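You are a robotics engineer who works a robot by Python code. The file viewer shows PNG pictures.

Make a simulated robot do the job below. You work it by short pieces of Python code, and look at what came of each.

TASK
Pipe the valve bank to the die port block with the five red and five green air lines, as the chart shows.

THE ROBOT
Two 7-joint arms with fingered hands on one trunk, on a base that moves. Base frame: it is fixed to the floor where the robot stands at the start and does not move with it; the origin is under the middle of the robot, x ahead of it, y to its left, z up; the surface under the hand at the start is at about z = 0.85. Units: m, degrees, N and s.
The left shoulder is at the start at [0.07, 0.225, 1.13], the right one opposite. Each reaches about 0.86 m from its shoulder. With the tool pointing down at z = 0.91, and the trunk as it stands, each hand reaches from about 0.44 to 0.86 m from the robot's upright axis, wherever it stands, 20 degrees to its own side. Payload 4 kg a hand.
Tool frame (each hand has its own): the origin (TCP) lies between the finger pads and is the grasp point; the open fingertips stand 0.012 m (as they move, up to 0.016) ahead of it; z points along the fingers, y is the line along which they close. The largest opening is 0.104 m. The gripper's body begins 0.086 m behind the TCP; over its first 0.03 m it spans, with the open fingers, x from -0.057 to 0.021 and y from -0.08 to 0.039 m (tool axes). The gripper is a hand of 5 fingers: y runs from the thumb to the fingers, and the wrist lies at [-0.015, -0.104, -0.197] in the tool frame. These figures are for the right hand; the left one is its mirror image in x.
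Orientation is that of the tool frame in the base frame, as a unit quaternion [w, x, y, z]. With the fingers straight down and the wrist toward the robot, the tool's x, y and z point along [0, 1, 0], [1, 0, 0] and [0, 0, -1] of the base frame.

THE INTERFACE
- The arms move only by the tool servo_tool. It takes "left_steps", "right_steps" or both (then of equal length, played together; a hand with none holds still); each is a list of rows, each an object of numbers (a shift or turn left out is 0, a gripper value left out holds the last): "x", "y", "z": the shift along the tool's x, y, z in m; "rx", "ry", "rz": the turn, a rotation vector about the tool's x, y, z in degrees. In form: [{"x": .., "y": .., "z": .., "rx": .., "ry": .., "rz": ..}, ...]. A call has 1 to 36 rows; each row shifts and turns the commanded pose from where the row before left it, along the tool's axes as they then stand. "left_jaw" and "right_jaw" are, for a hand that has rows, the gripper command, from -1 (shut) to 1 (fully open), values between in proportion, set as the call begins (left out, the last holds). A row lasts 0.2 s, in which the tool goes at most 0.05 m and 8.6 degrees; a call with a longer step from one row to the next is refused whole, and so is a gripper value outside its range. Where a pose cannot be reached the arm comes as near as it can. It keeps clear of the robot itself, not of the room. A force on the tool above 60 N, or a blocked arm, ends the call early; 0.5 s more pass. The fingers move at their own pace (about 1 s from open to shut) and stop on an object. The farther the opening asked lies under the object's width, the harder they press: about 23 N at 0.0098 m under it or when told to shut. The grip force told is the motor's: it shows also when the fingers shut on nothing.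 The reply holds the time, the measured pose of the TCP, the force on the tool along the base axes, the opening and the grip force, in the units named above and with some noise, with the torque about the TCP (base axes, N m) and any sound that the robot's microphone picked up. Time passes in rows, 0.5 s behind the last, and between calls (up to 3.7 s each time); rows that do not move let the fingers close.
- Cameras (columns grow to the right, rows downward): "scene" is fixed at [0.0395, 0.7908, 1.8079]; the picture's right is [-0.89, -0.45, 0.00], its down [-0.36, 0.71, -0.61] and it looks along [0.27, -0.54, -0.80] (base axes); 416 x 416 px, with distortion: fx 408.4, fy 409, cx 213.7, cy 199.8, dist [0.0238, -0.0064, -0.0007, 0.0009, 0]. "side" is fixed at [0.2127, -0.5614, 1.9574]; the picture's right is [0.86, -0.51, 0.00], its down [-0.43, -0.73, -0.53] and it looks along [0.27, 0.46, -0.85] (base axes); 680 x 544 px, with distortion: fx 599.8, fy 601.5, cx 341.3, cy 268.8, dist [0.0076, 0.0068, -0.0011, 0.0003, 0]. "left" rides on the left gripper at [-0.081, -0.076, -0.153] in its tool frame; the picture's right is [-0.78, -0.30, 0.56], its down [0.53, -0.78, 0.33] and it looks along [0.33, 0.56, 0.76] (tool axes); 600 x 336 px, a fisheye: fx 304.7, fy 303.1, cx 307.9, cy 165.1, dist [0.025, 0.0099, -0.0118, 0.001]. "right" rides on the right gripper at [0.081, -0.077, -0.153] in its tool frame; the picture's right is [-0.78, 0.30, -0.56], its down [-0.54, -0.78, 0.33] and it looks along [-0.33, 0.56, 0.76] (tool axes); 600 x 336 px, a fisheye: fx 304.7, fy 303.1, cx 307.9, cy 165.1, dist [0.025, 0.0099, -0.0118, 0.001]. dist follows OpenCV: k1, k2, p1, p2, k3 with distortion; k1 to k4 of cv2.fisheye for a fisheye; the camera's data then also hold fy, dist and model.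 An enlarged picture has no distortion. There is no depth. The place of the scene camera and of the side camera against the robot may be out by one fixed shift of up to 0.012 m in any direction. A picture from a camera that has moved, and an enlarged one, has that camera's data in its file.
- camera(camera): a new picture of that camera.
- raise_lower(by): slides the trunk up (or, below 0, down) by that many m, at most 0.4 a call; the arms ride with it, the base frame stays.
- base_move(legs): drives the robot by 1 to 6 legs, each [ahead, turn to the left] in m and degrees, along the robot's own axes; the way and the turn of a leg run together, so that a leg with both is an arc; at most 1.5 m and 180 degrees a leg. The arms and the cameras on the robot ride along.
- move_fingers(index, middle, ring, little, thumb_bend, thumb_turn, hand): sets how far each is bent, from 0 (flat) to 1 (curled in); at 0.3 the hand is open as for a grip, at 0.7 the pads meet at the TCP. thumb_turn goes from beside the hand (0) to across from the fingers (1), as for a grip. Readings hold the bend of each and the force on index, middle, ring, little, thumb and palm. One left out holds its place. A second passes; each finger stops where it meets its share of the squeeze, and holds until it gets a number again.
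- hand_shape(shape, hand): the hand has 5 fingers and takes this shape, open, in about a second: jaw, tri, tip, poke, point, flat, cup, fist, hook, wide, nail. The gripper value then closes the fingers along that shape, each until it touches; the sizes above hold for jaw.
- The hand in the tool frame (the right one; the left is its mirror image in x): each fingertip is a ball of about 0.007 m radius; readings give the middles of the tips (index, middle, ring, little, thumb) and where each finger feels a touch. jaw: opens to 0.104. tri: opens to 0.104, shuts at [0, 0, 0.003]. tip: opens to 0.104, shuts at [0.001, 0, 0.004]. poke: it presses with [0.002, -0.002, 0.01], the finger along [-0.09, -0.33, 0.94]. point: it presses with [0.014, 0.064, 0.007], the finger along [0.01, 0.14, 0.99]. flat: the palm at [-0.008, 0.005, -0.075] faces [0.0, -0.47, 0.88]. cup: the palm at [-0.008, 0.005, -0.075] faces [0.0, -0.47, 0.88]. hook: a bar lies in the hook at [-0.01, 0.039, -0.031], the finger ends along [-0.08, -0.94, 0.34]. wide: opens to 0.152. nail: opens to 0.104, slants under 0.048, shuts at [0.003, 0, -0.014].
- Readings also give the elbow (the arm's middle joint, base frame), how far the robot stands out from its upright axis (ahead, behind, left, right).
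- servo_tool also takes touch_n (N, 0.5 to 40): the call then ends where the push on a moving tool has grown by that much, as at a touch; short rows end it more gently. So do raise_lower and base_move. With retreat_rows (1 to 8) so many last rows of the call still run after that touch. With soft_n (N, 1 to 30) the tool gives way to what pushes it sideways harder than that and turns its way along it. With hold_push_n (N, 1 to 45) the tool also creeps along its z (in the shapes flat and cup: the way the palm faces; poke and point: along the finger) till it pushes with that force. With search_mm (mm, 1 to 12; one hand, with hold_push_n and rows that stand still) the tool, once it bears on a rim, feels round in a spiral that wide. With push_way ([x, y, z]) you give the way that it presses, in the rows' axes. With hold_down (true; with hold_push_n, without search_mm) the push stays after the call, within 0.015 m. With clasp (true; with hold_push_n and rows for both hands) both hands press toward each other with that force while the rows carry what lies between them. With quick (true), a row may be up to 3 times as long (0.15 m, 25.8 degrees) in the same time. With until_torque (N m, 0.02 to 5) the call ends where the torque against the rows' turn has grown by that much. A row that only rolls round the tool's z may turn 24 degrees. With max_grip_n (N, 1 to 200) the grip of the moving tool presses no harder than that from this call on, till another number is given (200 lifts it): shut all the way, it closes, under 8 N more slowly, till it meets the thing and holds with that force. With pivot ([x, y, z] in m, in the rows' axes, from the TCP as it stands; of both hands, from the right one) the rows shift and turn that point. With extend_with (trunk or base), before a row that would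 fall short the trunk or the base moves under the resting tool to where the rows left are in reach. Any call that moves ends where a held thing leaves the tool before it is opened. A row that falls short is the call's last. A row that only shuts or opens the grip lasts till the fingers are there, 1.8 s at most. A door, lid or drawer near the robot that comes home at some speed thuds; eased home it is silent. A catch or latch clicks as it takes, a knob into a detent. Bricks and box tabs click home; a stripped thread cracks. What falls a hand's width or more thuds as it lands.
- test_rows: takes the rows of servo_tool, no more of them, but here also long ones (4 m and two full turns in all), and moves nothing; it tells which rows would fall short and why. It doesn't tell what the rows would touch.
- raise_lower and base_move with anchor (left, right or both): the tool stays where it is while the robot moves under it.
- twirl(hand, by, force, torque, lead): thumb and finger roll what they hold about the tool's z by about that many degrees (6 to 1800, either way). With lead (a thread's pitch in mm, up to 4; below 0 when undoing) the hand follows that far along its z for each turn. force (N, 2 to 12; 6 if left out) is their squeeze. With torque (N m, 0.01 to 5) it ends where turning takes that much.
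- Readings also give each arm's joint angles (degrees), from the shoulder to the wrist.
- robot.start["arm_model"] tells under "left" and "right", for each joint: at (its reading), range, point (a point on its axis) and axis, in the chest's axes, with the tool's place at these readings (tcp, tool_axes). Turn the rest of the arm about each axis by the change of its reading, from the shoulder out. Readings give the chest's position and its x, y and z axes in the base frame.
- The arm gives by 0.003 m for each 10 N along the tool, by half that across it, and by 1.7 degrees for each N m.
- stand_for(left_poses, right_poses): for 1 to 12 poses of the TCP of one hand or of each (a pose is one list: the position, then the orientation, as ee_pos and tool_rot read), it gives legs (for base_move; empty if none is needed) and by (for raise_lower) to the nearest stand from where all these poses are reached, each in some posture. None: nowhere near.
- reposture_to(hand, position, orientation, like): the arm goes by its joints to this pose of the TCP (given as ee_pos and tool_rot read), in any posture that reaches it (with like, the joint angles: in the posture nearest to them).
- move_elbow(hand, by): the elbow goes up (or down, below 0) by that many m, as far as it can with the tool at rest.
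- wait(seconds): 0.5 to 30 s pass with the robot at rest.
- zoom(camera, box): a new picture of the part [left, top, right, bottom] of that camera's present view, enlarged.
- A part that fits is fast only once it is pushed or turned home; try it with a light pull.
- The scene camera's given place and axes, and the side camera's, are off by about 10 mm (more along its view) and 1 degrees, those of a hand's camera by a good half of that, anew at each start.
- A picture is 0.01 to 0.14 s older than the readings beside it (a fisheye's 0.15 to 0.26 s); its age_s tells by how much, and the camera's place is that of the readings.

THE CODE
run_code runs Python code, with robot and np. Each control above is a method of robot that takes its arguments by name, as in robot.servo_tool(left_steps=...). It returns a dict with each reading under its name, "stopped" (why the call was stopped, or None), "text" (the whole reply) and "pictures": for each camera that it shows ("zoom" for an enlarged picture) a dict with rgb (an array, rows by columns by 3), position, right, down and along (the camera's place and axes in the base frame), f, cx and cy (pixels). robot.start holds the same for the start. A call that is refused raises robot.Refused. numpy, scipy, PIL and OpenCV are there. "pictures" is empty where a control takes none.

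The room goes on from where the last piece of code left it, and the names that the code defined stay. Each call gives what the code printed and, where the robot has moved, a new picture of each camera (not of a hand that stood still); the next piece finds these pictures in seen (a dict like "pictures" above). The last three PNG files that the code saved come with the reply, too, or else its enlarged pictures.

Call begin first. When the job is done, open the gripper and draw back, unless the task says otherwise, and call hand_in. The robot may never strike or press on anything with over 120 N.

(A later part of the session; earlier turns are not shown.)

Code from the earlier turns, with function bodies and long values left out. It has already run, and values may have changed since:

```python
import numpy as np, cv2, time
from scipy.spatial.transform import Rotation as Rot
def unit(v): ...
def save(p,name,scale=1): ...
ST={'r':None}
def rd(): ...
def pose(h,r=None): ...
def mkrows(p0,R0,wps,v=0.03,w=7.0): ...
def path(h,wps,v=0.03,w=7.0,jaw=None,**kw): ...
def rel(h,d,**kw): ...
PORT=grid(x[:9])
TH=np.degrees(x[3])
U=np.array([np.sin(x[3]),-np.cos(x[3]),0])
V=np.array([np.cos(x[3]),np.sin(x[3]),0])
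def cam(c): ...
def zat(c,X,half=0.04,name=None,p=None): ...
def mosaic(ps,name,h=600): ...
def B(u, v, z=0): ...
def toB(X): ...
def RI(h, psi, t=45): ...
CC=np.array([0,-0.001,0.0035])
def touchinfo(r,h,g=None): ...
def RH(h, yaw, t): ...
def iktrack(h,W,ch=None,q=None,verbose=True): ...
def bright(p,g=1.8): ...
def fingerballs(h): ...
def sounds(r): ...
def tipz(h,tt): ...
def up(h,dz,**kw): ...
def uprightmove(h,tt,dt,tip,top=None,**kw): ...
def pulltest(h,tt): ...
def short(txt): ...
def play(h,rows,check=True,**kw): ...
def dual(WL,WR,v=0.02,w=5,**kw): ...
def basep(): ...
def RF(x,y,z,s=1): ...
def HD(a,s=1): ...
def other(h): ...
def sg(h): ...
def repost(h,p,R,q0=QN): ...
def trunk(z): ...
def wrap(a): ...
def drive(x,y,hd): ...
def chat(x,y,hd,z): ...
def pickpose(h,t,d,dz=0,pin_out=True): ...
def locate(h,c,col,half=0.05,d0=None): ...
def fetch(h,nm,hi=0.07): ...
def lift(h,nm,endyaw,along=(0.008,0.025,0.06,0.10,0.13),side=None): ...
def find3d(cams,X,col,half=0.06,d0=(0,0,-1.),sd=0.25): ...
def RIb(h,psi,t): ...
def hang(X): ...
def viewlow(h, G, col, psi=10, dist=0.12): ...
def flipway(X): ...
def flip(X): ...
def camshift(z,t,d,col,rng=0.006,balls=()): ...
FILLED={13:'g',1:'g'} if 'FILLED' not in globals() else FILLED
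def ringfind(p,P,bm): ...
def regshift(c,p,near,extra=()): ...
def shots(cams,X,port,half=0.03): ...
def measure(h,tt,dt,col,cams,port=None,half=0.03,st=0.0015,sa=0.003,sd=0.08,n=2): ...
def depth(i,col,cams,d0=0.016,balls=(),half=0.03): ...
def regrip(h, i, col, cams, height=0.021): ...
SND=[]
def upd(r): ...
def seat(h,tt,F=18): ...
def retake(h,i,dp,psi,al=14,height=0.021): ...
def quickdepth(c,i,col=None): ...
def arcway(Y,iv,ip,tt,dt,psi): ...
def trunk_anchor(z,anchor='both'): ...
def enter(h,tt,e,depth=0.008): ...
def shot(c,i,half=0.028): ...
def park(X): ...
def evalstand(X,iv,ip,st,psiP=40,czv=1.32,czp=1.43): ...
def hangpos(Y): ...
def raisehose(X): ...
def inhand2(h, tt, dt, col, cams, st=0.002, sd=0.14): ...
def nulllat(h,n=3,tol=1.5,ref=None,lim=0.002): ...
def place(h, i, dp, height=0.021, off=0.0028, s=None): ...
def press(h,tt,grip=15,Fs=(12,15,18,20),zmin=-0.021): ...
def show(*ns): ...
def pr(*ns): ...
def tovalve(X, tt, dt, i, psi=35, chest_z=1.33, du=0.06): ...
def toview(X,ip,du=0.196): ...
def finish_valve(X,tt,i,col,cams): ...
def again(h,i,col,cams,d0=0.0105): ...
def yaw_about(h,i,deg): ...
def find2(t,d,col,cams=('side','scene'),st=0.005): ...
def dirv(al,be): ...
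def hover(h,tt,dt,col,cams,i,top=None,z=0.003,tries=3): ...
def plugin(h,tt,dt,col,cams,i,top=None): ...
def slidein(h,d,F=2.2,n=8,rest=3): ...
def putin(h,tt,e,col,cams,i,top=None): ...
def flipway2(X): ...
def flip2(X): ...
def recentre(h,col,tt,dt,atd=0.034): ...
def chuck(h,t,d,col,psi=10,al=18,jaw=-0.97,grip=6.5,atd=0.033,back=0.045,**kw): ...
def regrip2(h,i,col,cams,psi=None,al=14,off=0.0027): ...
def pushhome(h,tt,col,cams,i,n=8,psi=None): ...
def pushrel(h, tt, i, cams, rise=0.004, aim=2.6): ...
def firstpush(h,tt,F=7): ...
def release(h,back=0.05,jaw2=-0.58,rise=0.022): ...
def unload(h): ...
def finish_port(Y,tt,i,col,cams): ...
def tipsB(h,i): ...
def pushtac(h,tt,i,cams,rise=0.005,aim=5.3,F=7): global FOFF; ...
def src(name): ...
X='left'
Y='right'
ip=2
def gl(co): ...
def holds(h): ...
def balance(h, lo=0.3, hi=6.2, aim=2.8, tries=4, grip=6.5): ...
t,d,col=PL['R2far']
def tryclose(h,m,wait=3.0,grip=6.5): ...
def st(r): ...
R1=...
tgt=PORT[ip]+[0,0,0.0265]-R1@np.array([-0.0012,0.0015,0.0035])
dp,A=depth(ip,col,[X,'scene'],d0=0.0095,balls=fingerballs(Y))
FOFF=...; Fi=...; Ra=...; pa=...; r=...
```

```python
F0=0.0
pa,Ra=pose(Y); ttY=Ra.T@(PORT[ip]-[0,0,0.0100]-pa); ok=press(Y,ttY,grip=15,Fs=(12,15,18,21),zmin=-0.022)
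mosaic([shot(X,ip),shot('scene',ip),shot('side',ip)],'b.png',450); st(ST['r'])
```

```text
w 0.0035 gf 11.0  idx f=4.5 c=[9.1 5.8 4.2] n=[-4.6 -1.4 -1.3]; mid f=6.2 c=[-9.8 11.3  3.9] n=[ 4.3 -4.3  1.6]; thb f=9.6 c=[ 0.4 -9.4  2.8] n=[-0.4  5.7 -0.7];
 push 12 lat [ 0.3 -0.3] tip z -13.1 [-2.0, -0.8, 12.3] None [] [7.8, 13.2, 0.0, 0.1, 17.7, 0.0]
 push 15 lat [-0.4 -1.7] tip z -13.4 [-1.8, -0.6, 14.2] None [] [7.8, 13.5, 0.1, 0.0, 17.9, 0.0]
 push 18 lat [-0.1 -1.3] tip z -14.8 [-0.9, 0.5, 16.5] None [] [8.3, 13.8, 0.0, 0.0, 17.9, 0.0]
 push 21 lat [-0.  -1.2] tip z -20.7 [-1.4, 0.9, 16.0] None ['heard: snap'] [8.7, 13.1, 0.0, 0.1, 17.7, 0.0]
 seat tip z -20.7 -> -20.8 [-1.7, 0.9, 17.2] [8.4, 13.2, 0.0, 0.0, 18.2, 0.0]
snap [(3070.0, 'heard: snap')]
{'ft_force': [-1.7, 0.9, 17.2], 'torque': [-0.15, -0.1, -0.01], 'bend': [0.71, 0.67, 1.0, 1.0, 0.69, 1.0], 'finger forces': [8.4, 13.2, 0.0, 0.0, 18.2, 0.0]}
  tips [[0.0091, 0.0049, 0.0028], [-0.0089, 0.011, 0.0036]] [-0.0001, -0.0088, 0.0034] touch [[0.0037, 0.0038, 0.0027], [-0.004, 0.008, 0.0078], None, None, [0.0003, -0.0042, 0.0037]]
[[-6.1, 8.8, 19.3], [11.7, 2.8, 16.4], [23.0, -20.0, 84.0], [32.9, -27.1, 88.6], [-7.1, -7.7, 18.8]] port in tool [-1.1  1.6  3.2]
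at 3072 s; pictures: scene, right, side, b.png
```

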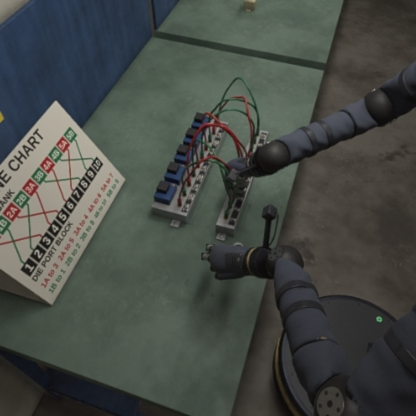

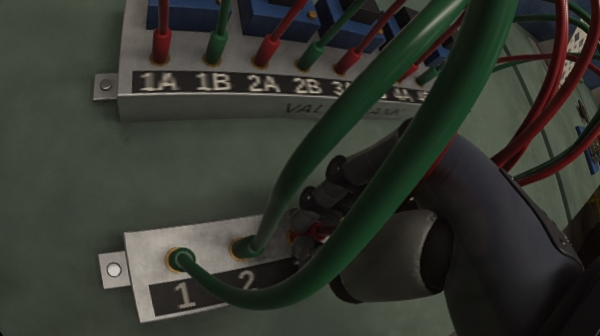

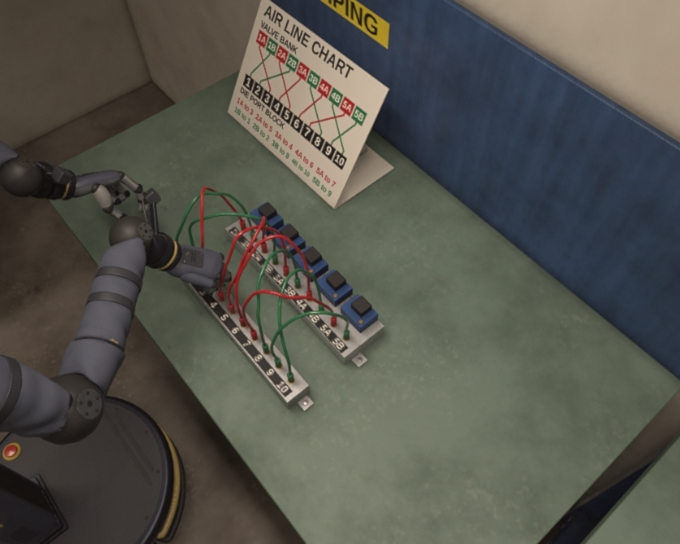

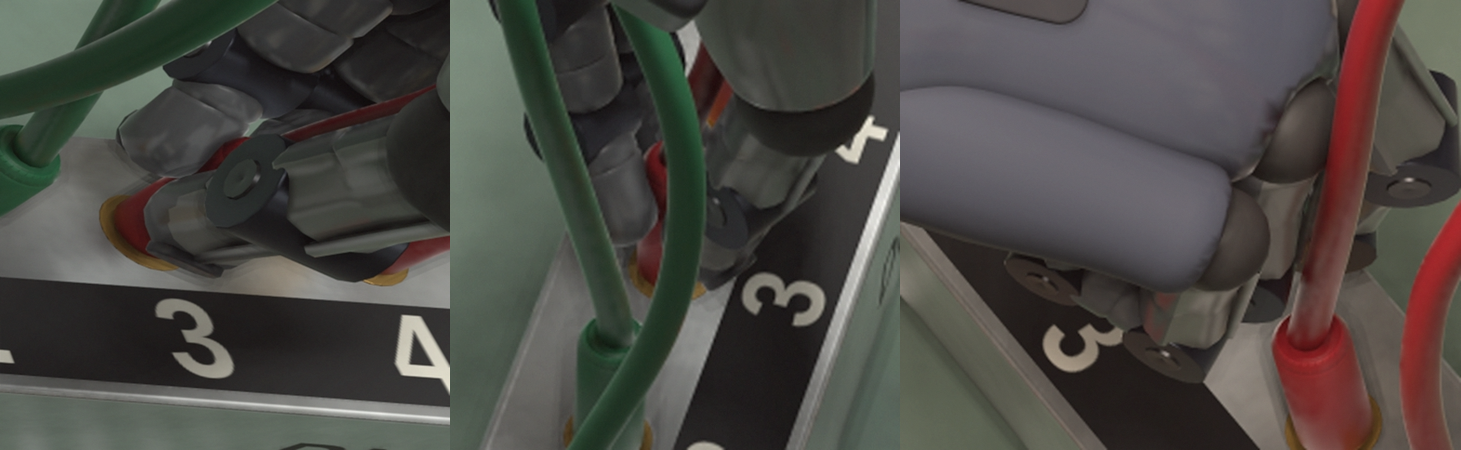

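```python
FOFF=np.zeros(3)
okf=finish_port(Y,ttY,ip,'r',[X,'scene','side']); print(okf,ST['r'][Y+'_ft_force'],toB(pose(Y)[0]),FILLED)
```

```text
pull: Fz -2.8 tip z -18.1 []
  w 0.008 gf 0.1  mid f=0.3 c=[-8.6 10.9  3.9] n=[ 4.6 -4.4 -0.1];
  w 0.0213 gf 0.0 
  w 0.0217 gf 0.1 
  reg left [] [0. 0. 0.]
port 2 tip-port mm [  0.41  -0.29 -16.6 ] tilt [ 0.3 -0.3] [0.35 0.47 0.35]
True [-0.3, 0.0, 0.0] [ 0.0938 -0.0913  1.119 ] {13: 'g', 1: 'g', 14: 'r', 3: 'r', 15: 'g', 7: 'g', 16: 'r', 5: 'r', 17: 'g', 9: 'g', 18: 'r', 6: 'r', 19: 'g', 8: 'g', 12: 'r', 4: 'r', 11: 'g', 0: 'g', 10: 'r', 2: 'r'}
at 3090 s; pictures: scene, right, side, a.png
```

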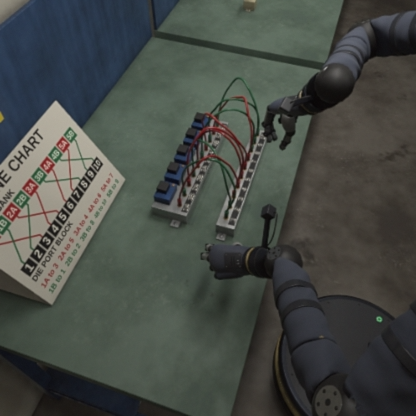

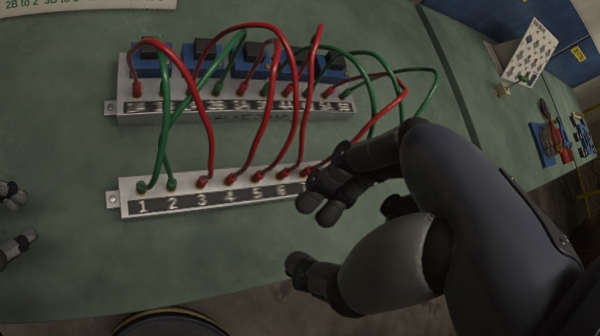

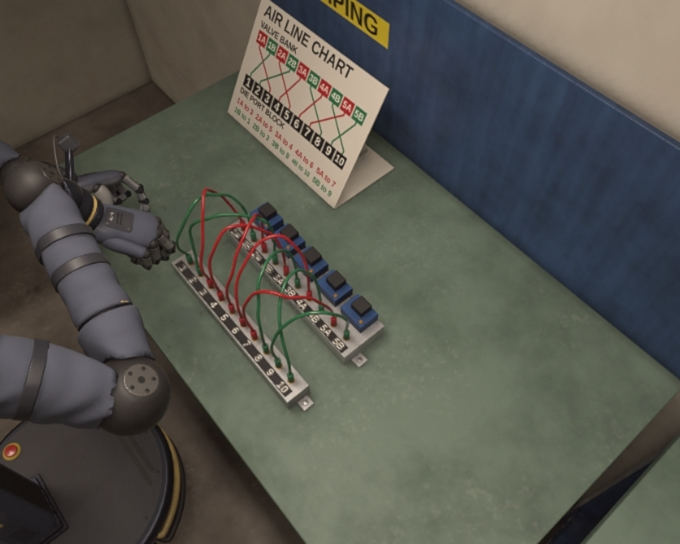

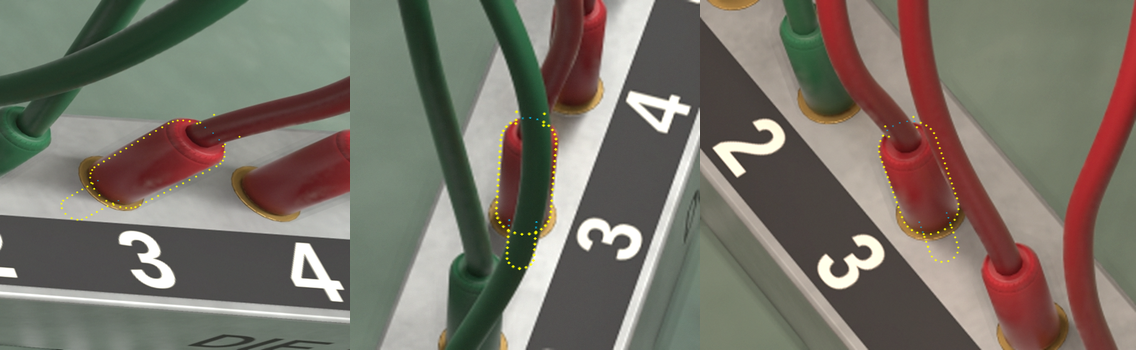

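```python
pa,Ra=pose('left'); path('left',[(pa-0.05*U+[0,0,0.05],Ra)],v=0.02)
park('left'); r=upd(robot.base_move(legs=[[-0.27,0]])); print(r['stopped'],r['robot x, y, heading']); trunk(1.2)
CAM=np.array([0.081,-0.077,-0.153])
def camview(u,v=-0.27,z=0.96,hd=45,tl=75):
    R=RH('right',TH+hd,tl); return B(u,v,z)-R@CAM,R
Wc=[camview(u_) for u_ in (0.06,0.17,0.29)]
for w_ in Wc: print(np.round(toB(w_[0]),3))
o=iktrack('right',Wc); print(toB(pose('right')[0]),toB(pose('left')[0]))
```

```text
repost left None [53.5, 63.1, -41.0, 119.4, 59.5, -82.1, 47.3]
park left [53.5, 63.1, -41.0, 119.4, 59.5, -82.1, 47.3]
  right off target by 3.1 mm 0.2 deg
park right [115.9, 66.1, -91.2, 126.7, 50.5, -64.7, -7.9]
None [-0.4829, 0.1009, 9.5]
[-0.114 -0.205  0.999]
[-0.004 -0.205  0.999]
[ 0.116 -0.205  0.999]
   r [  88   29 -112   89   23   24  -22] e 0.00 elb [-0.06 -0.2   1.19] wr [0.05 0.06 1.06]
   r [  92   42 -118   92   18   35  -20] e 0.00 elb [-0.09 -0.27  1.2 ] wr [ 0.07 -0.05  1.06]
   r [  95   54 -123   87   13   51  -18] e 0.00 elb [-0.13 -0.33  1.21] wr [ 0.09 -0.17  1.06]
[ 0.2364 -0.2239  1.2384] [-0.3118 -0.2649  1.0263]
at 3107 s; pictures: scene, right, left, side
```

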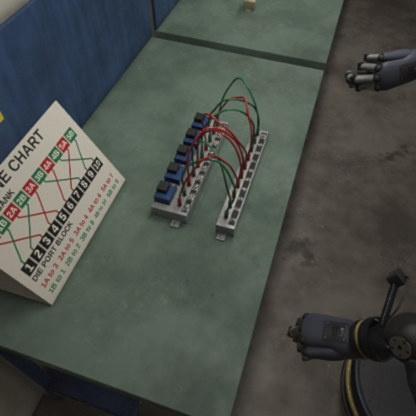

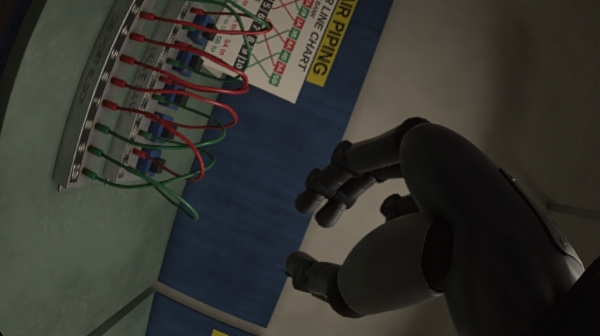

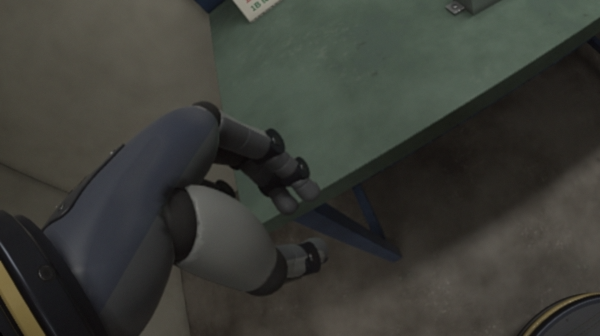

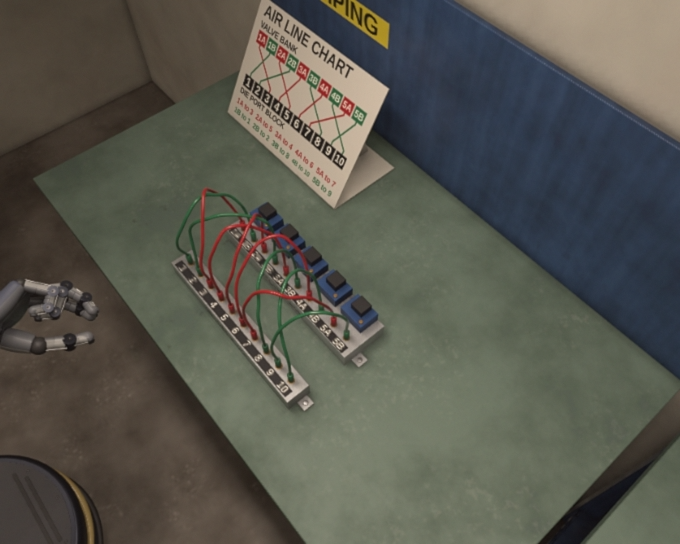

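```python
def tb(v_): return np.round([v_@U,v_@V,v_[2]],2)
pa,Ra=pose('right'); print('now z',tb(Ra[:,2]),'y',tb(Ra[:,1]),'x',tb(Ra[:,0]),'look',tb(Ra@[-0.33,0.56,0.76]),'cam',toB(pa+Ra@CAM))
for hd,tl in [(45,75),(35,65),(35,55),(40,50)]:
    R_=RH('right',TH+hd,tl); print(hd,tl,'z',tb(R_[:,2]),'look',tb(R_@[-0.33,0.56,0.76]),'tcp-cam',tb(-R_@CAM))
```

```text
now z [ 0.52  0.75 -0.42] y [-0.82  0.57  0.  ] x [-0.24 -0.34 -0.91] look [ 0.02  1.   -0.02] cam [ 0.2005 -0.4096  1.2284]
45 75 z [-0.68  0.68 -0.26] look [-0.98  0.18  0.12] tcp-cam [-0.17  0.06  0.04]
35 65 z [-0.52  0.74 -0.42] look [-0.93  0.36 -0.02] tcp-cam [-0.16  0.1   0.01]
35 55 z [-0.47  0.67 -0.57] look [-0.92  0.34 -0.17] tcp-cam [-0.16  0.1  -0.02]
40 50 z [-0.49  0.59 -0.64] look [-0.94  0.25 -0.24] tcp-cam [-0.17  0.08 -0.04]
at 3107 s; pictures: none, as the robot has not moved
```

```python
def camview(u,v=-0.30,z=0.965,hd=-35,tl=62):
    R=RH('right',TH+hd,tl); return B(u,v,z)-R@CAM,R
def upright(p,c,w,h,s=0.00018):
    # resample picture p on the vertical plane through c that faces the camera (so that z is up)
    o=np.array(p['position']); f=unit((c-o)*[1,1,0]); rt=np.cross(f,[0,0,1.])
    xs=np.arange(-w/2,w/2,s); zs=np.arange(h/2,-h/2,-s); Xg=c+xs[None,:,None]*rt+zs[:,None,None]*np.array([0,0,1.])
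    Q=Xg-o; Rc=np.array([p['right'],p['down'],p['along']]); q=Q@Rc.T
    mu=(p['f']*q[...,0]/q[...,2]+p['cx']).astype(np.float32); mv_=(p.get('fy',p['f'])*q[...,1]/q[...,2]+p['cy']).astype(np.float32)
    return cv2.remap(np.ascontiguousarray(p['rgb']),mu,mv_,cv2.INTER_CUBIC)
INS={}
def inspect_(idx):
    pc=cam('right')
    for i in idx:
        c_=PORT[i]+[0,0,0.012]; z_=zat('right',c_,0.035,p=pc); INS.setdefault(i,[]).append(bright(upright(z_,c_,0.04,0.056,0.00014),1.5))
r=path('right',[camview(0.20,z=1.05),camview(0.075)],v=0.025); rd(); rd(); inspect_([0,1,2,3,4,10,11,12,13,14])
from PIL import Image
Image.fromarray(np.vstack([np.hstack([INS[i][-1] for i in (10,11,12,13,14)]),np.hstack([INS[i][-1] for i in range(5)])])).save('insp1.png')
```

```text
at 3112 s; pictures: scene, right, side, insp1.png
```

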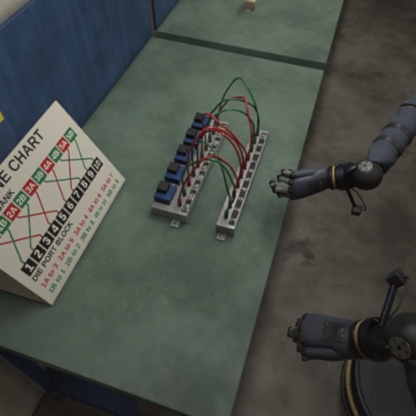

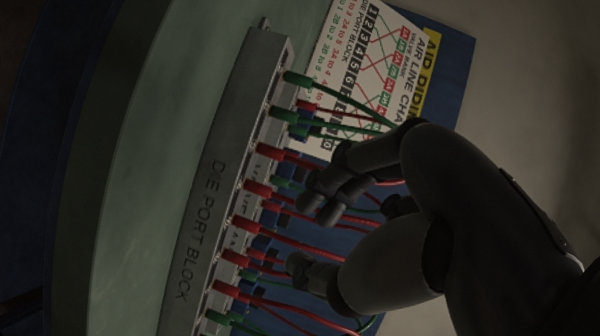

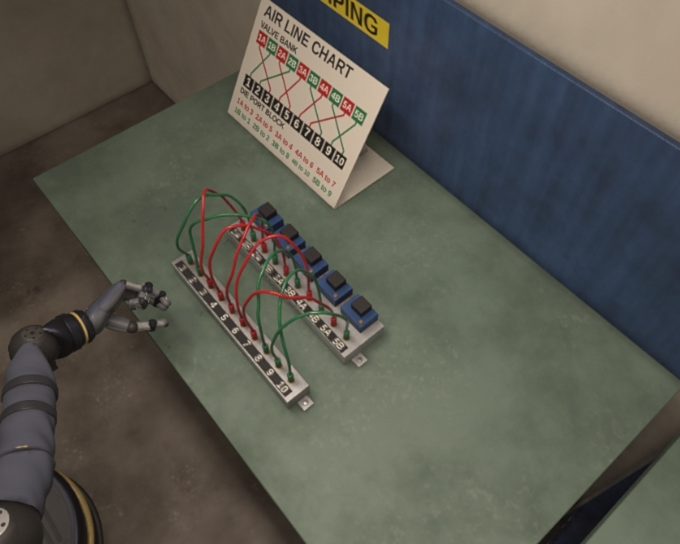

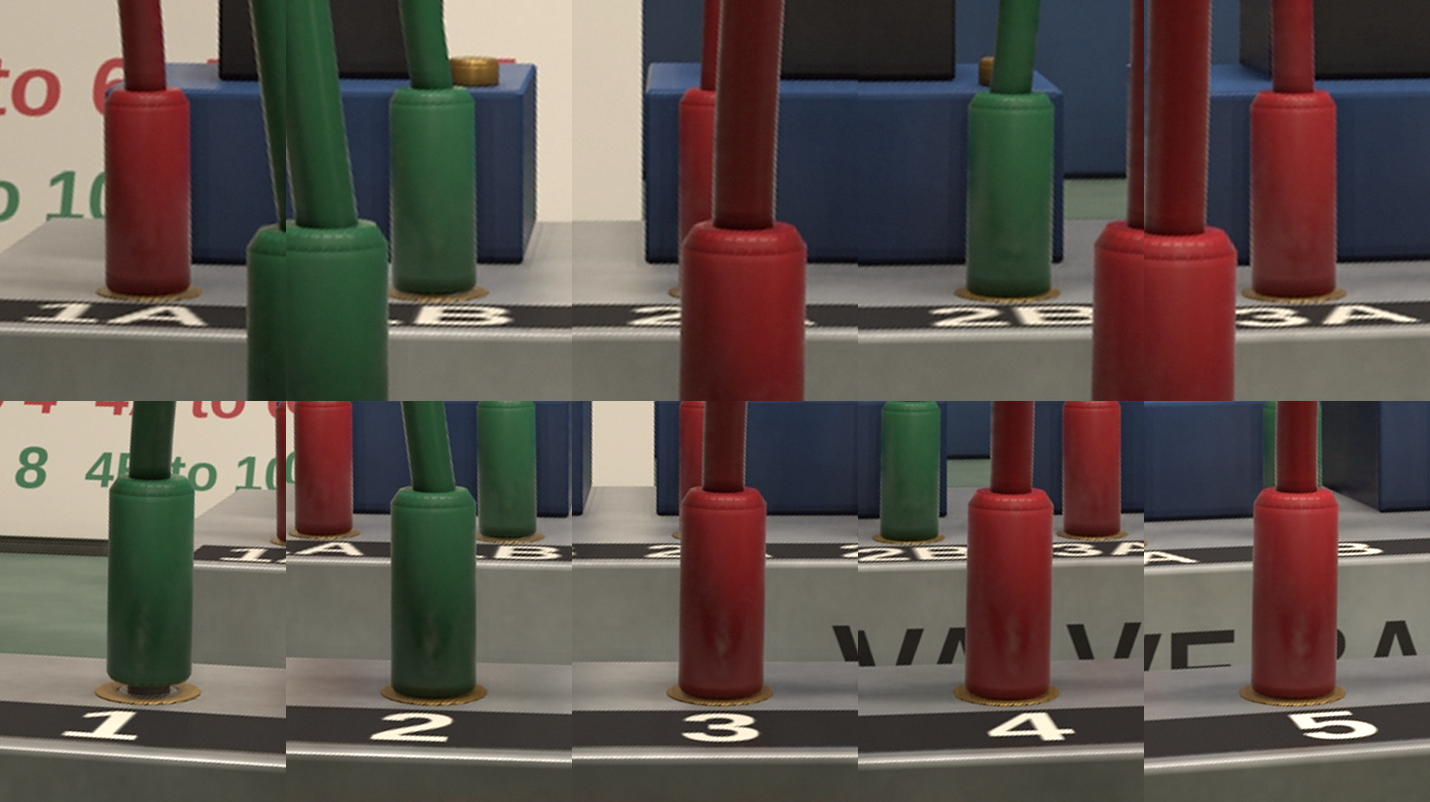

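```python
r=path('right',[camview(0.165)],v=0.02); rd(); rd(); inspect_([12,13,15])
r=path('right',[camview(0.255)],v=0.02); rd(); rd(); inspect_([5,6,7,8,9,16,17,18,19]); inspect_([15])
Image.fromarray(np.vstack([np.hstack([INS[i][-1] for i in (15,16,17,18,19)]),np.hstack([INS[i][-1] for i in range(5,10)])])).save('insp2.png')
Image.fromarray(np.hstack([INS[12][-1],INS[13][-1],INS[15][0]])).save('insp3.png')
```

```text
at 3117 s; pictures: scene, right, side, insp2.png, insp3.png
```

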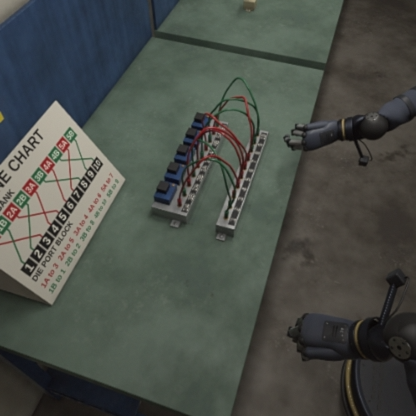

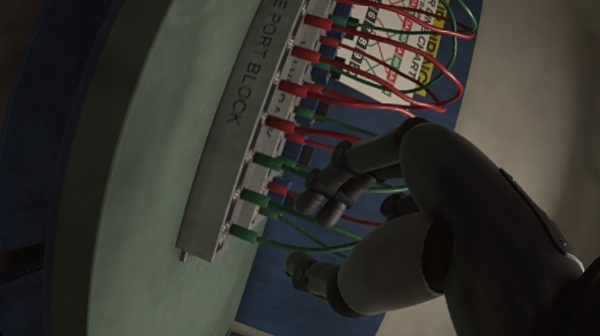

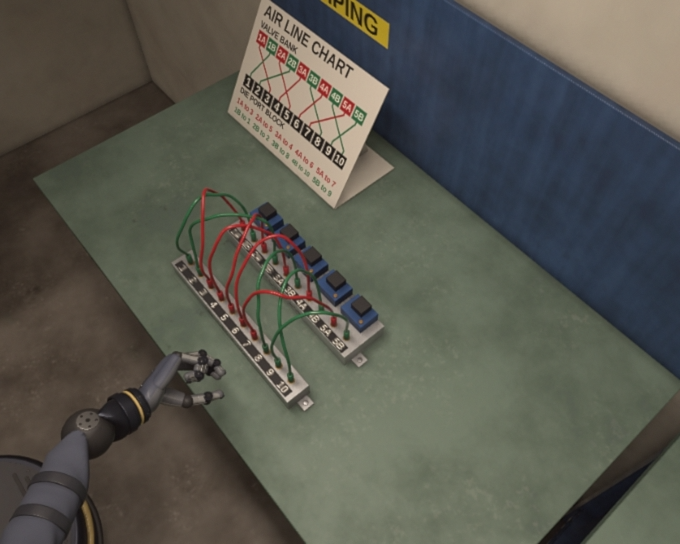

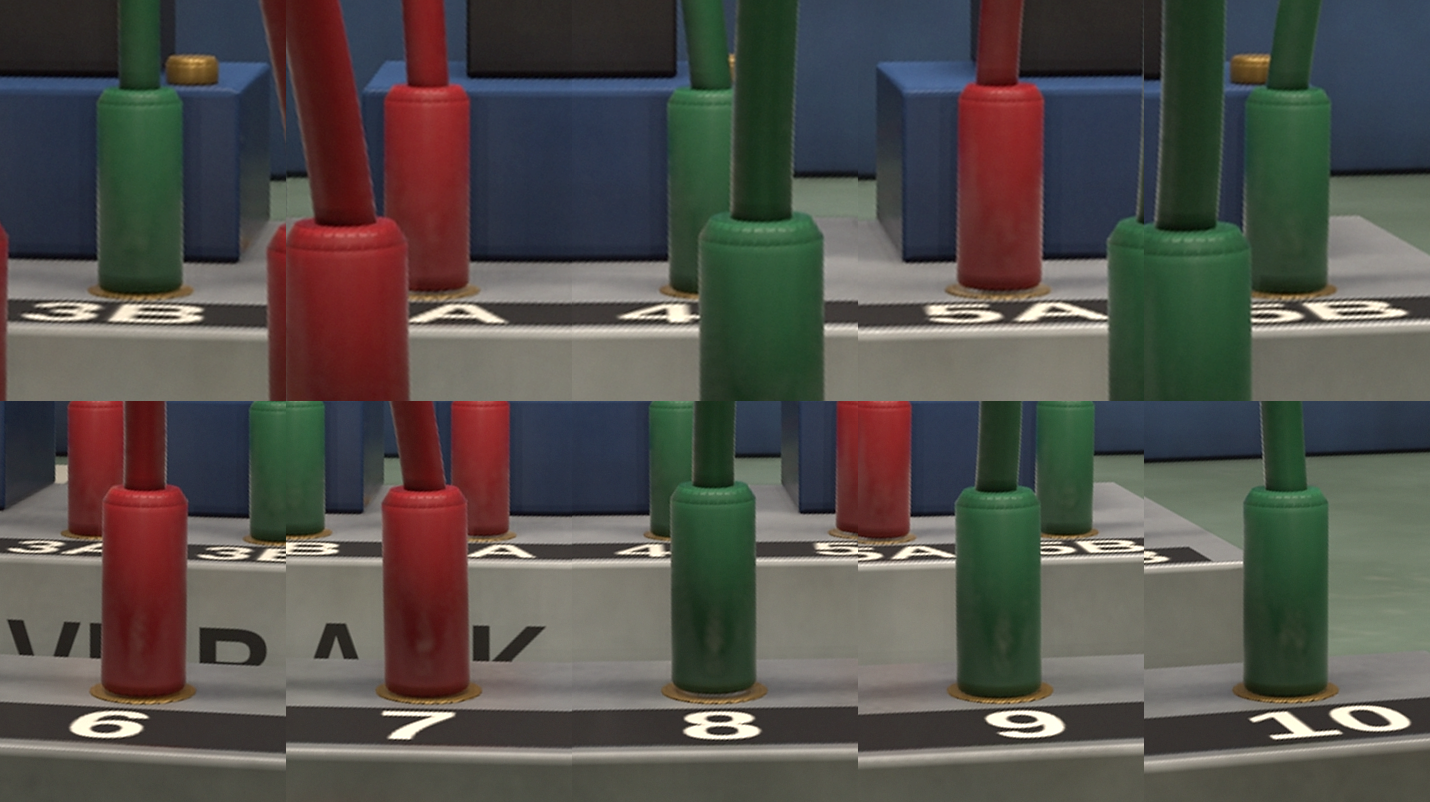

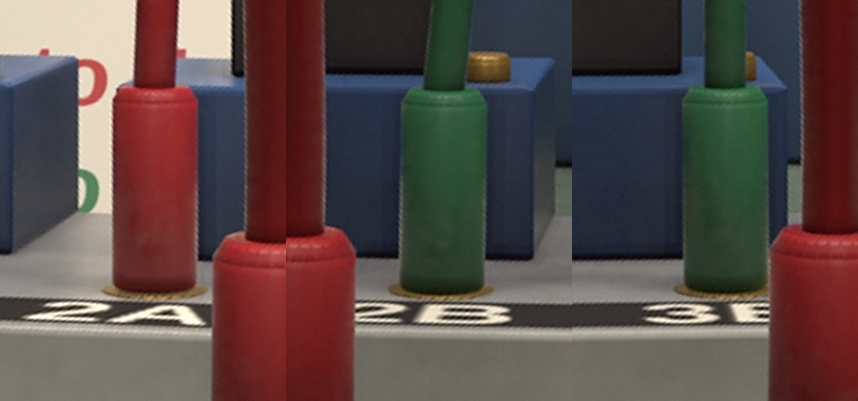

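```python
X='left';Y='right'
path('right',[(B(0.33,-0.22,1.15),RH('right',TH-35,65))],v=0.025); trunk(1.33)
r=upd(robot.base_move(legs=[[0.22,0]])); print(r['stopped'],r['robot x, y, heading'],toB(pose(Y)[0]),toB(pose(X)[0]))
R1=RI(X,22,12); lean=unit(R1[:,0]*[1,1,0]); print('lean',tb(lean))
g1=PORT[0]+[0,0,0.0215]; P1_=g1-R1@(CC+[0.0018,0,0])
Wl=[(P1_+0.10*lean+[0,0,0.08],R1),(P1_+0.045*lean+[0,0,0.004],R1)]
o=iktrack(X,Wl+[(P1_,R1)]); print('cam',toB(P1_+R1@[-0.081,-0.076,-0.153]))
r=path(X,Wl,v=0.02,jaw=-0.5); rd(); print(r[X+'_shape'],r[X+'_ft_force'])
```

```text
None [-0.2687, 0.1368, 9.5] [ 0.3308 -0.0019  1.2804] [-0.3129 -0.0454  1.1559]
lean [-0.93 -0.37 -0.  ]
   l [ 43  24 -61 109  14 -94  87] e 0.00 elb [-0.04  0.52  1.11] wr [0.13 0.27 1.19]
   l [ 41  15 -67  93   7 -84  91] e 0.00 elb [-0.03  0.47  1.09] wr [0.16 0.23 1.11]
   l [ 43   8 -67  83   6 -82  91] e 0.00 elb [-0.01  0.43  1.09] wr [0.18 0.19 1.11]
cam [ 0.073  -0.0514  1.0821]
tri [0.4, 0.5, -0.4]
at 3128 s; pictures: scene, right, left, side
```

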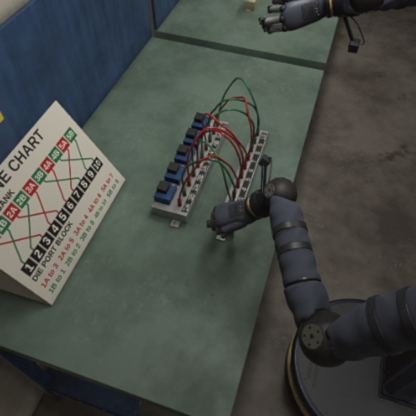

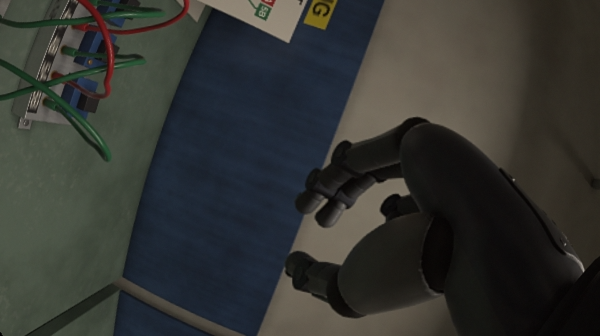

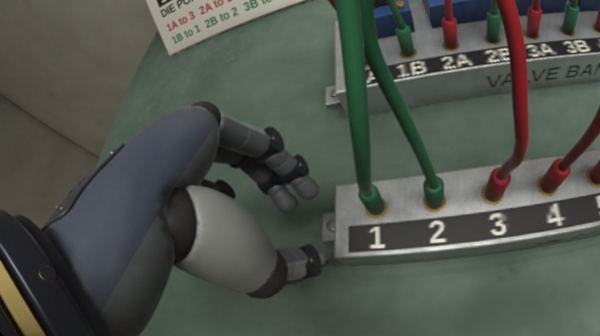

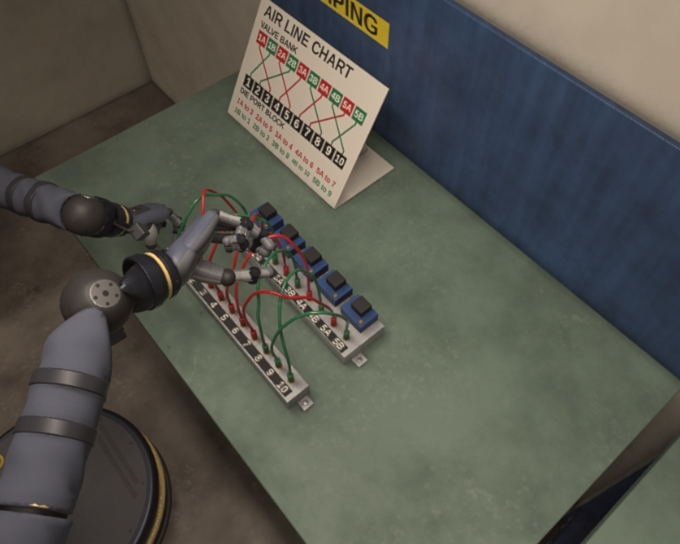

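```python
ip=0
r=path(X,[(P1_,R1)],v=0.004,touch_n=4); r=upd(robot.servo_tool(**{X+'_steps':[{}]*4,X+'_jaw':-0.74})); touchinfo(r,X); tipsB(X,0)
r=upd(robot.wait(seconds=0.8)); FOFF=0.8*np.array(r[X+'_mean force']); print(FOFF)
mosaic([shot(X,0),shot('scene',0),shot('side',0)],'a.png',420)
```

```text
w 0.013 gf 0.0 
[[3.9, 17.3, 23.4], [-11.9, 9.9, 19.8], [-29.7, -20.8, 74.4], [-41.5, -25.6, 79.4], [7.3, -13.2, 23.3]] port in tool [ 1.3 -0.1  3.2]
[-0.392  0.008 -0.176]
at 3133 s; pictures: scene, left, side, a.png
```

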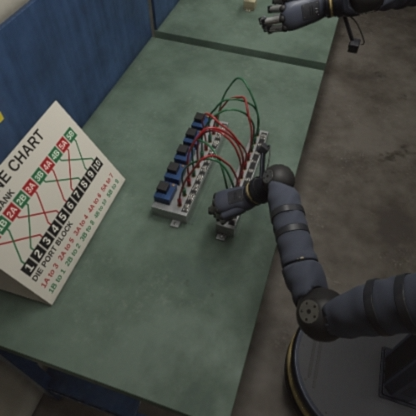

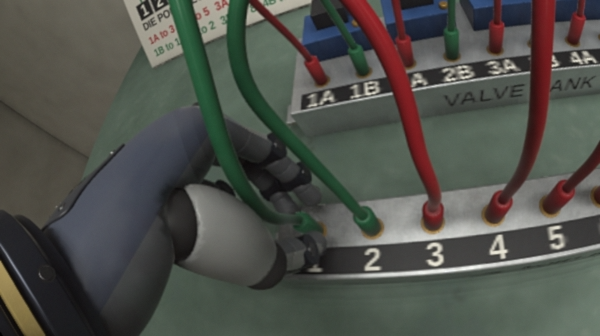

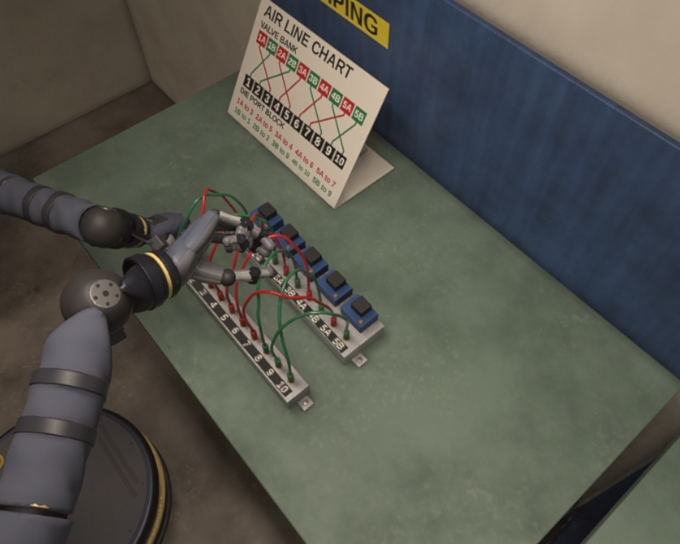

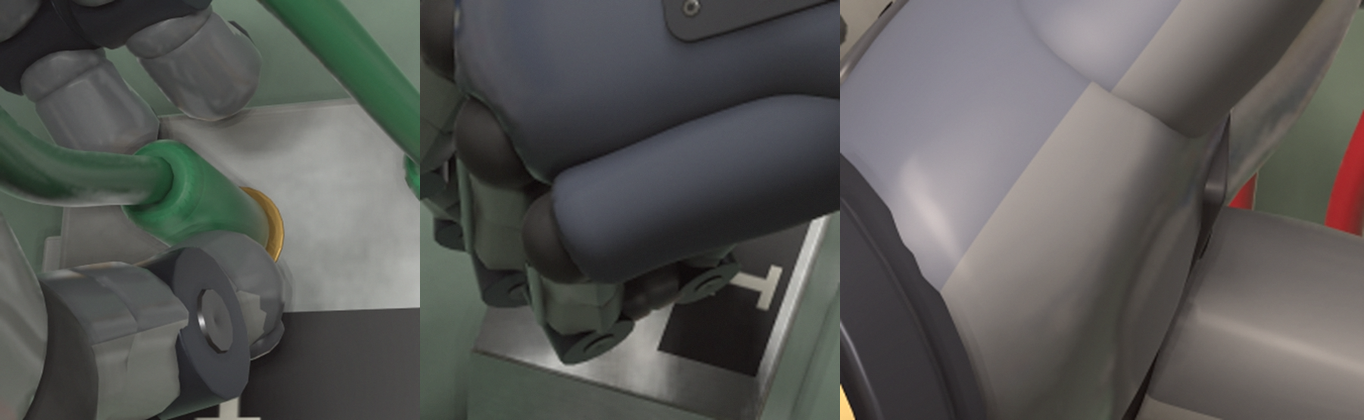

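```python
r=upd(robot.servo_tool(**{X+'_steps':[{}]*8,X+'_jaw':-0.97},max_grip_n=7)); touchinfo(r,X)
for k_ in range(5):
    Fi=np.array(ST['r'][X+'_fingertips'])*1000; b=Fi[1,1]-Fi[0,1]; ff=ST['r'][X+'_finger forces']; print('b %.1f'%b,ff,ST['r'][X+'_ft_force'])
    if (3.3<b<7.3 and ff[4]>3) or k_==4: break
    m=float(np.clip((5.3-b)/2.3*0.55,-2,2))*0.001*sg(X); dy=float((Fi[1,1]+Fi[0,1])/2+Fi[4,1])/2*0.001+0.001
    r=upd(robot.servo_tool(**{X+'_steps':[{}]*4,X+'_jaw':-0.76})); touchinfo(r,X)
    assert max(r[X+'_finger forces'])<3
    pa,Ra=pose(X); hx=unit(Ra[:,0]*[1,1,0]); hy=unit(Ra[:,1]*[1,1,0]); play(X,mkrows(pa,Ra,[(pa+m*hx+0.4*dy*hy,Ra)],v=0.002)); r=upd(robot.wait(seconds=0.8))
    r=upd(robot.servo_tool(**{X+'_steps':[{}]*8,X+'_jaw':-0.97},max_grip_n=7)); touchinfo(r,X)
tipsB(X,0)
```

```text
w 0.0 gf 4.8  idx f=2.3 c=[-9.   4.6  3.3] n=[ 5.2 -2.  -1.1]; mid f=5.4 c=[ 8.5 10.3  5.8] n=[-3.8 -5.3 -0.5]; thb f=7.0 c=[  0.6 -10.7   3.5] n=[0.8 5.9 0.7];
b 5.7 [2.3, 5.4, 0.0, 0.1, 7.0, 0.0] [-1.1, -0.3, 0.1]
[[7.8, 8.0, 25.3], [-9.7, 7.2, 19.2], [-31.7, -19.1, 83.2], [-42.8, -24.2, 86.9], [4.8, -9.7, 23.1]] port in tool [1.4 0.1 3.2]
at 3135 s; pictures: scene, left, side
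```

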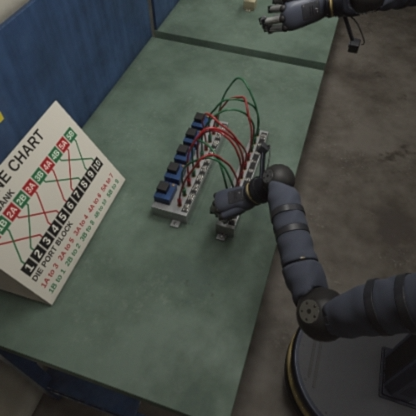

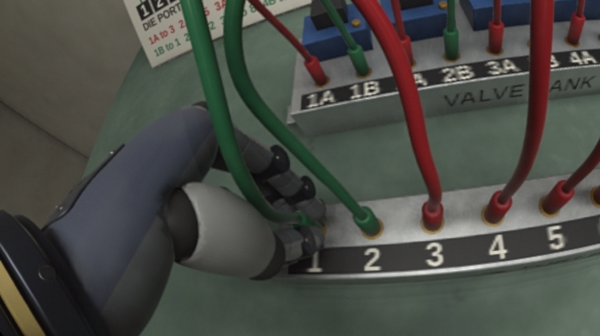

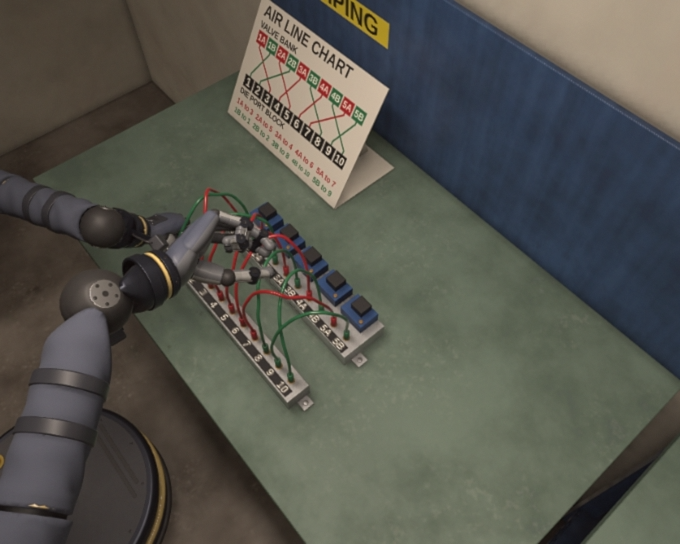

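```python
pa,Ra=pose(X); tt1=Ra.T@(PORT[0]-[0,0,0.0147]-pa); n0=len(SND)
r=upd(robot.servo_tool(**{X+'_steps':[{}]*6,X+'_jaw':-1},max_grip_n=16)); touchinfo(r,X); ref=pose(X)[0]
for F_ in (10,15,18,21):
    L_=nulllat(X,ref=ref); pa,Ra=pose(X)
    r=upd(robot.servo_tool(**{X+'_steps':[{}]*6},hold_push_n=F_,push_way=(Ra.T@[0,0,-1.]).tolist()))
    print(F_,'lat',np.round(L_[:2],1),'tip z %.1f'%(tipz(X,tt1)*1000),r[X+'_ft_force'],r['stopped'],sounds(r),r[X+'_finger forces'])
    if tipz(X,tt1)<-0.0215 or r['stopped']: break
touchinfo(r,X); tipsB(X,0); save(shot(X,0),'a.png',0.7)
```

```text
w 0.0 gf 16.2  idx f=3.9 c=[-8.1 -1.3  2.1] n=[ 3.4  2.4 -1.5]; mid f=11.0 c=[10.4 10.5  5. ] n=[-3.6 -3.4  1.5]; thb f=15.9 c=[-0.1 -8.6  2.8] n=[1.3 5.4 0.2];
10 lat [-0.2  0.1] tip z -16.9 [-1.3, 1.9, 8.1] None [] [7.4, 18.3, 0.0, 0.0, 16.4, 0.1]
15 lat [-0.6  1.1] tip z -18.5 [-1.3, 0.9, 14.8] None [] [8.0, 18.1, 0.1, 0.1, 17.5, 0.0]
18 lat [-0.9  1. ] tip z -18.8 [-1.7, 1.9, 18.5] None [] [8.4, 18.6, 0.0, 0.1, 17.9, 0.0]
21 lat [-0.4  0.2] tip z -19.1 [0.4, 0.4, 21.8] None [] [9.1, 18.8, 0.0, 0.0, 18.1, 0.0]
  w 0.0 gf 16.3  idx f=9.1 c=[-6.6 -2.2  0.7] n=[ 1.4  2.  -3. ]; mid f=18.8 c=[ 7.1 11.2  4.7] n=[-2.4 -3.7  1.7]; thb f=18.1 c=[-0.1 -8.6  2.8] n=[1.1 5.3 0.2];
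[[7.6, -0.7, 23.0], [-9.0, 7.2, 16.2], [-33.8, -20.1, 80.5], [-44.8, -26.9, 81.7], [4.6, -8.8, 19.4]] port in tool [1.  1.2 3.3]
at 3150 s; pictures: scene, left, side, a.png
```

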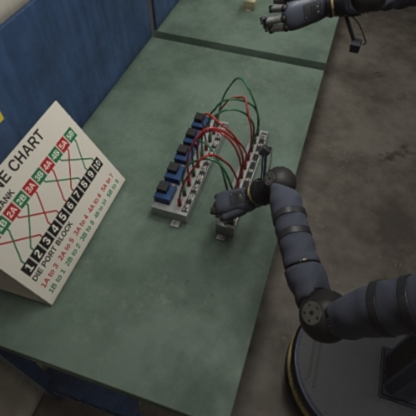

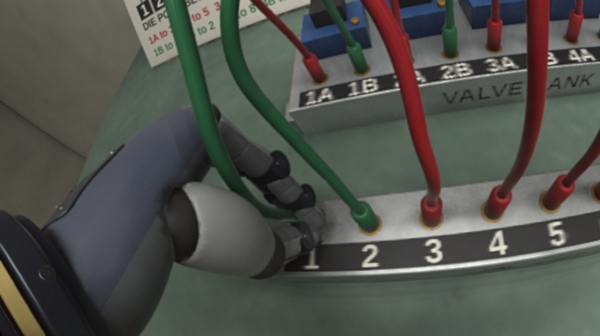

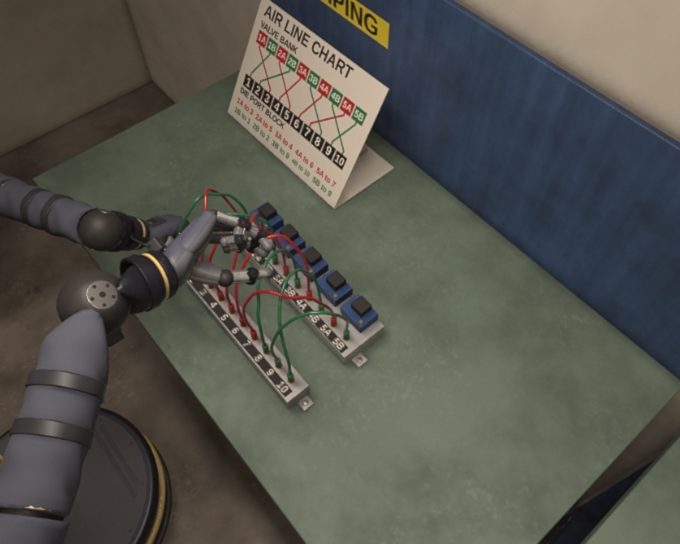

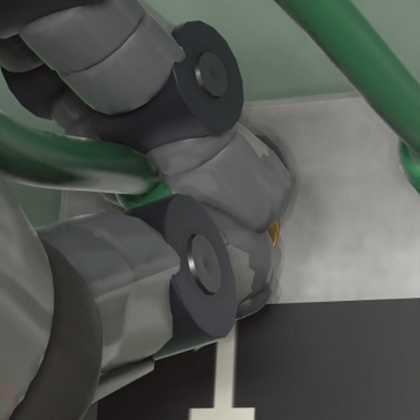

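```python
F0=0.0; unload(X); print(ST['r'][X+'_ft_force'],tipz(X,tt1))
r=upd(robot.servo_tool(**{X+'_steps':[{}]*3,X+'_jaw':-0.97},max_grip_n=6)); touchinfo(r,X)
r=upd(robot.servo_tool(**{X+'_steps':[{}]*4,X+'_jaw':-0.7})); touchinfo(r,X); print(r[X+'_ft_force'],r[X+'_fingertips'])
if max(r[X+'_finger forces'])<2:
    r=upd(robot.servo_tool(**{X+'_steps':[{}]*2,X+'_jaw':-0.5})); r=rel(X,0.05*lean+[0,0,0.008],v=0.006,touch_n=4); print(r['stopped'])
    if not r['stopped']: r=rel(X,0.07*lean+[0,0,0.06],v=0.02,touch_n=5); print(r['stopped'])
FOFF=np.zeros(3)
```

```text
[-1.1, -1.9, 0.8] -0.017698885539988107
  w 0.0 gf 6.4  idx f=3.0 c=[-7.6 -0.9  1.8] n=[ 2.7  2.1 -2.9]; mid f=6.3 c=[ 9.3 12.   5.1] n=[-3.3 -3.3  1.1]; thb f=7.5 c=[-0.1 -8.6  2.8] n=[ 1.   5.7 -0.2];
  w 0.0171 gf 0.0 
[0.1, -0.3, 0.1] [[-0.0075, 0.0157, 0.0045], [0.0089, 0.0149, 0.004], [0.0256, -0.0078, -0.0554], [0.0361, -0.0079, -0.0621], [0.0002, -0.0164, 0.003]]
None
None
at 3164 s; pictures: scene, left, side
```

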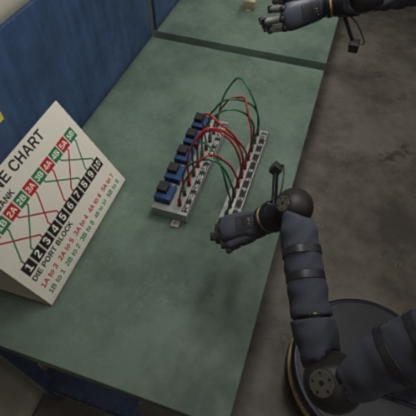

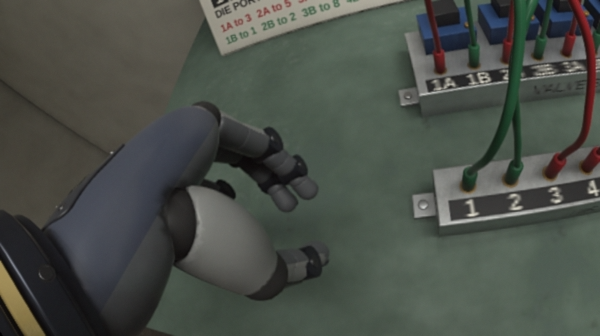

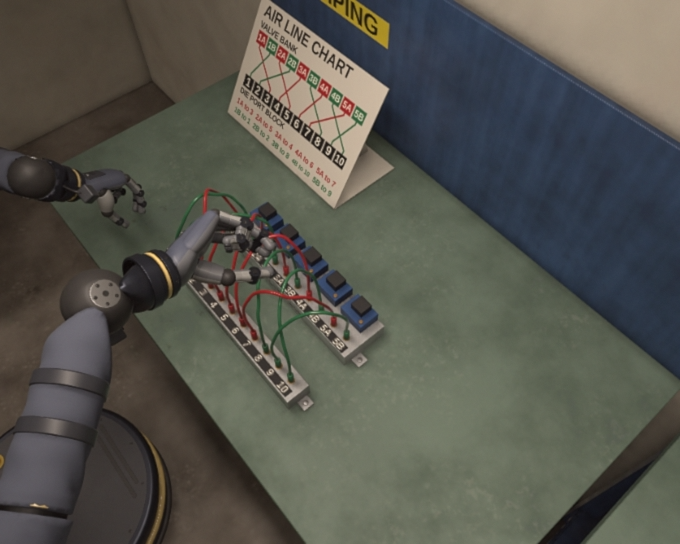

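```python
path(X,[(RF(0.52,0.28,1.16),RIb(X,0,5))],v=0.03)
r=upd(robot.base_move(legs=[[-0.22,0]])); print(r['stopped'],r['robot x, y, heading']); trunk(1.2)
r=path('right',[camview(0.20,z=1.05),camview(0.055)],v=0.025); rd(); rd(); inspect_([0,1,2,3,4,10,11,12,13,14])
Image.fromarray(np.vstack([np.hstack([INS[i][-1] for i in (10,11,12,13,14)]),np.hstack([INS[i][-1] for i in range(5)])])).save('insp1.png')
```

```text
None [-0.4831, 0.0978, 9.7]
at 3176 s; pictures: scene, right, left, side, insp1.png
```

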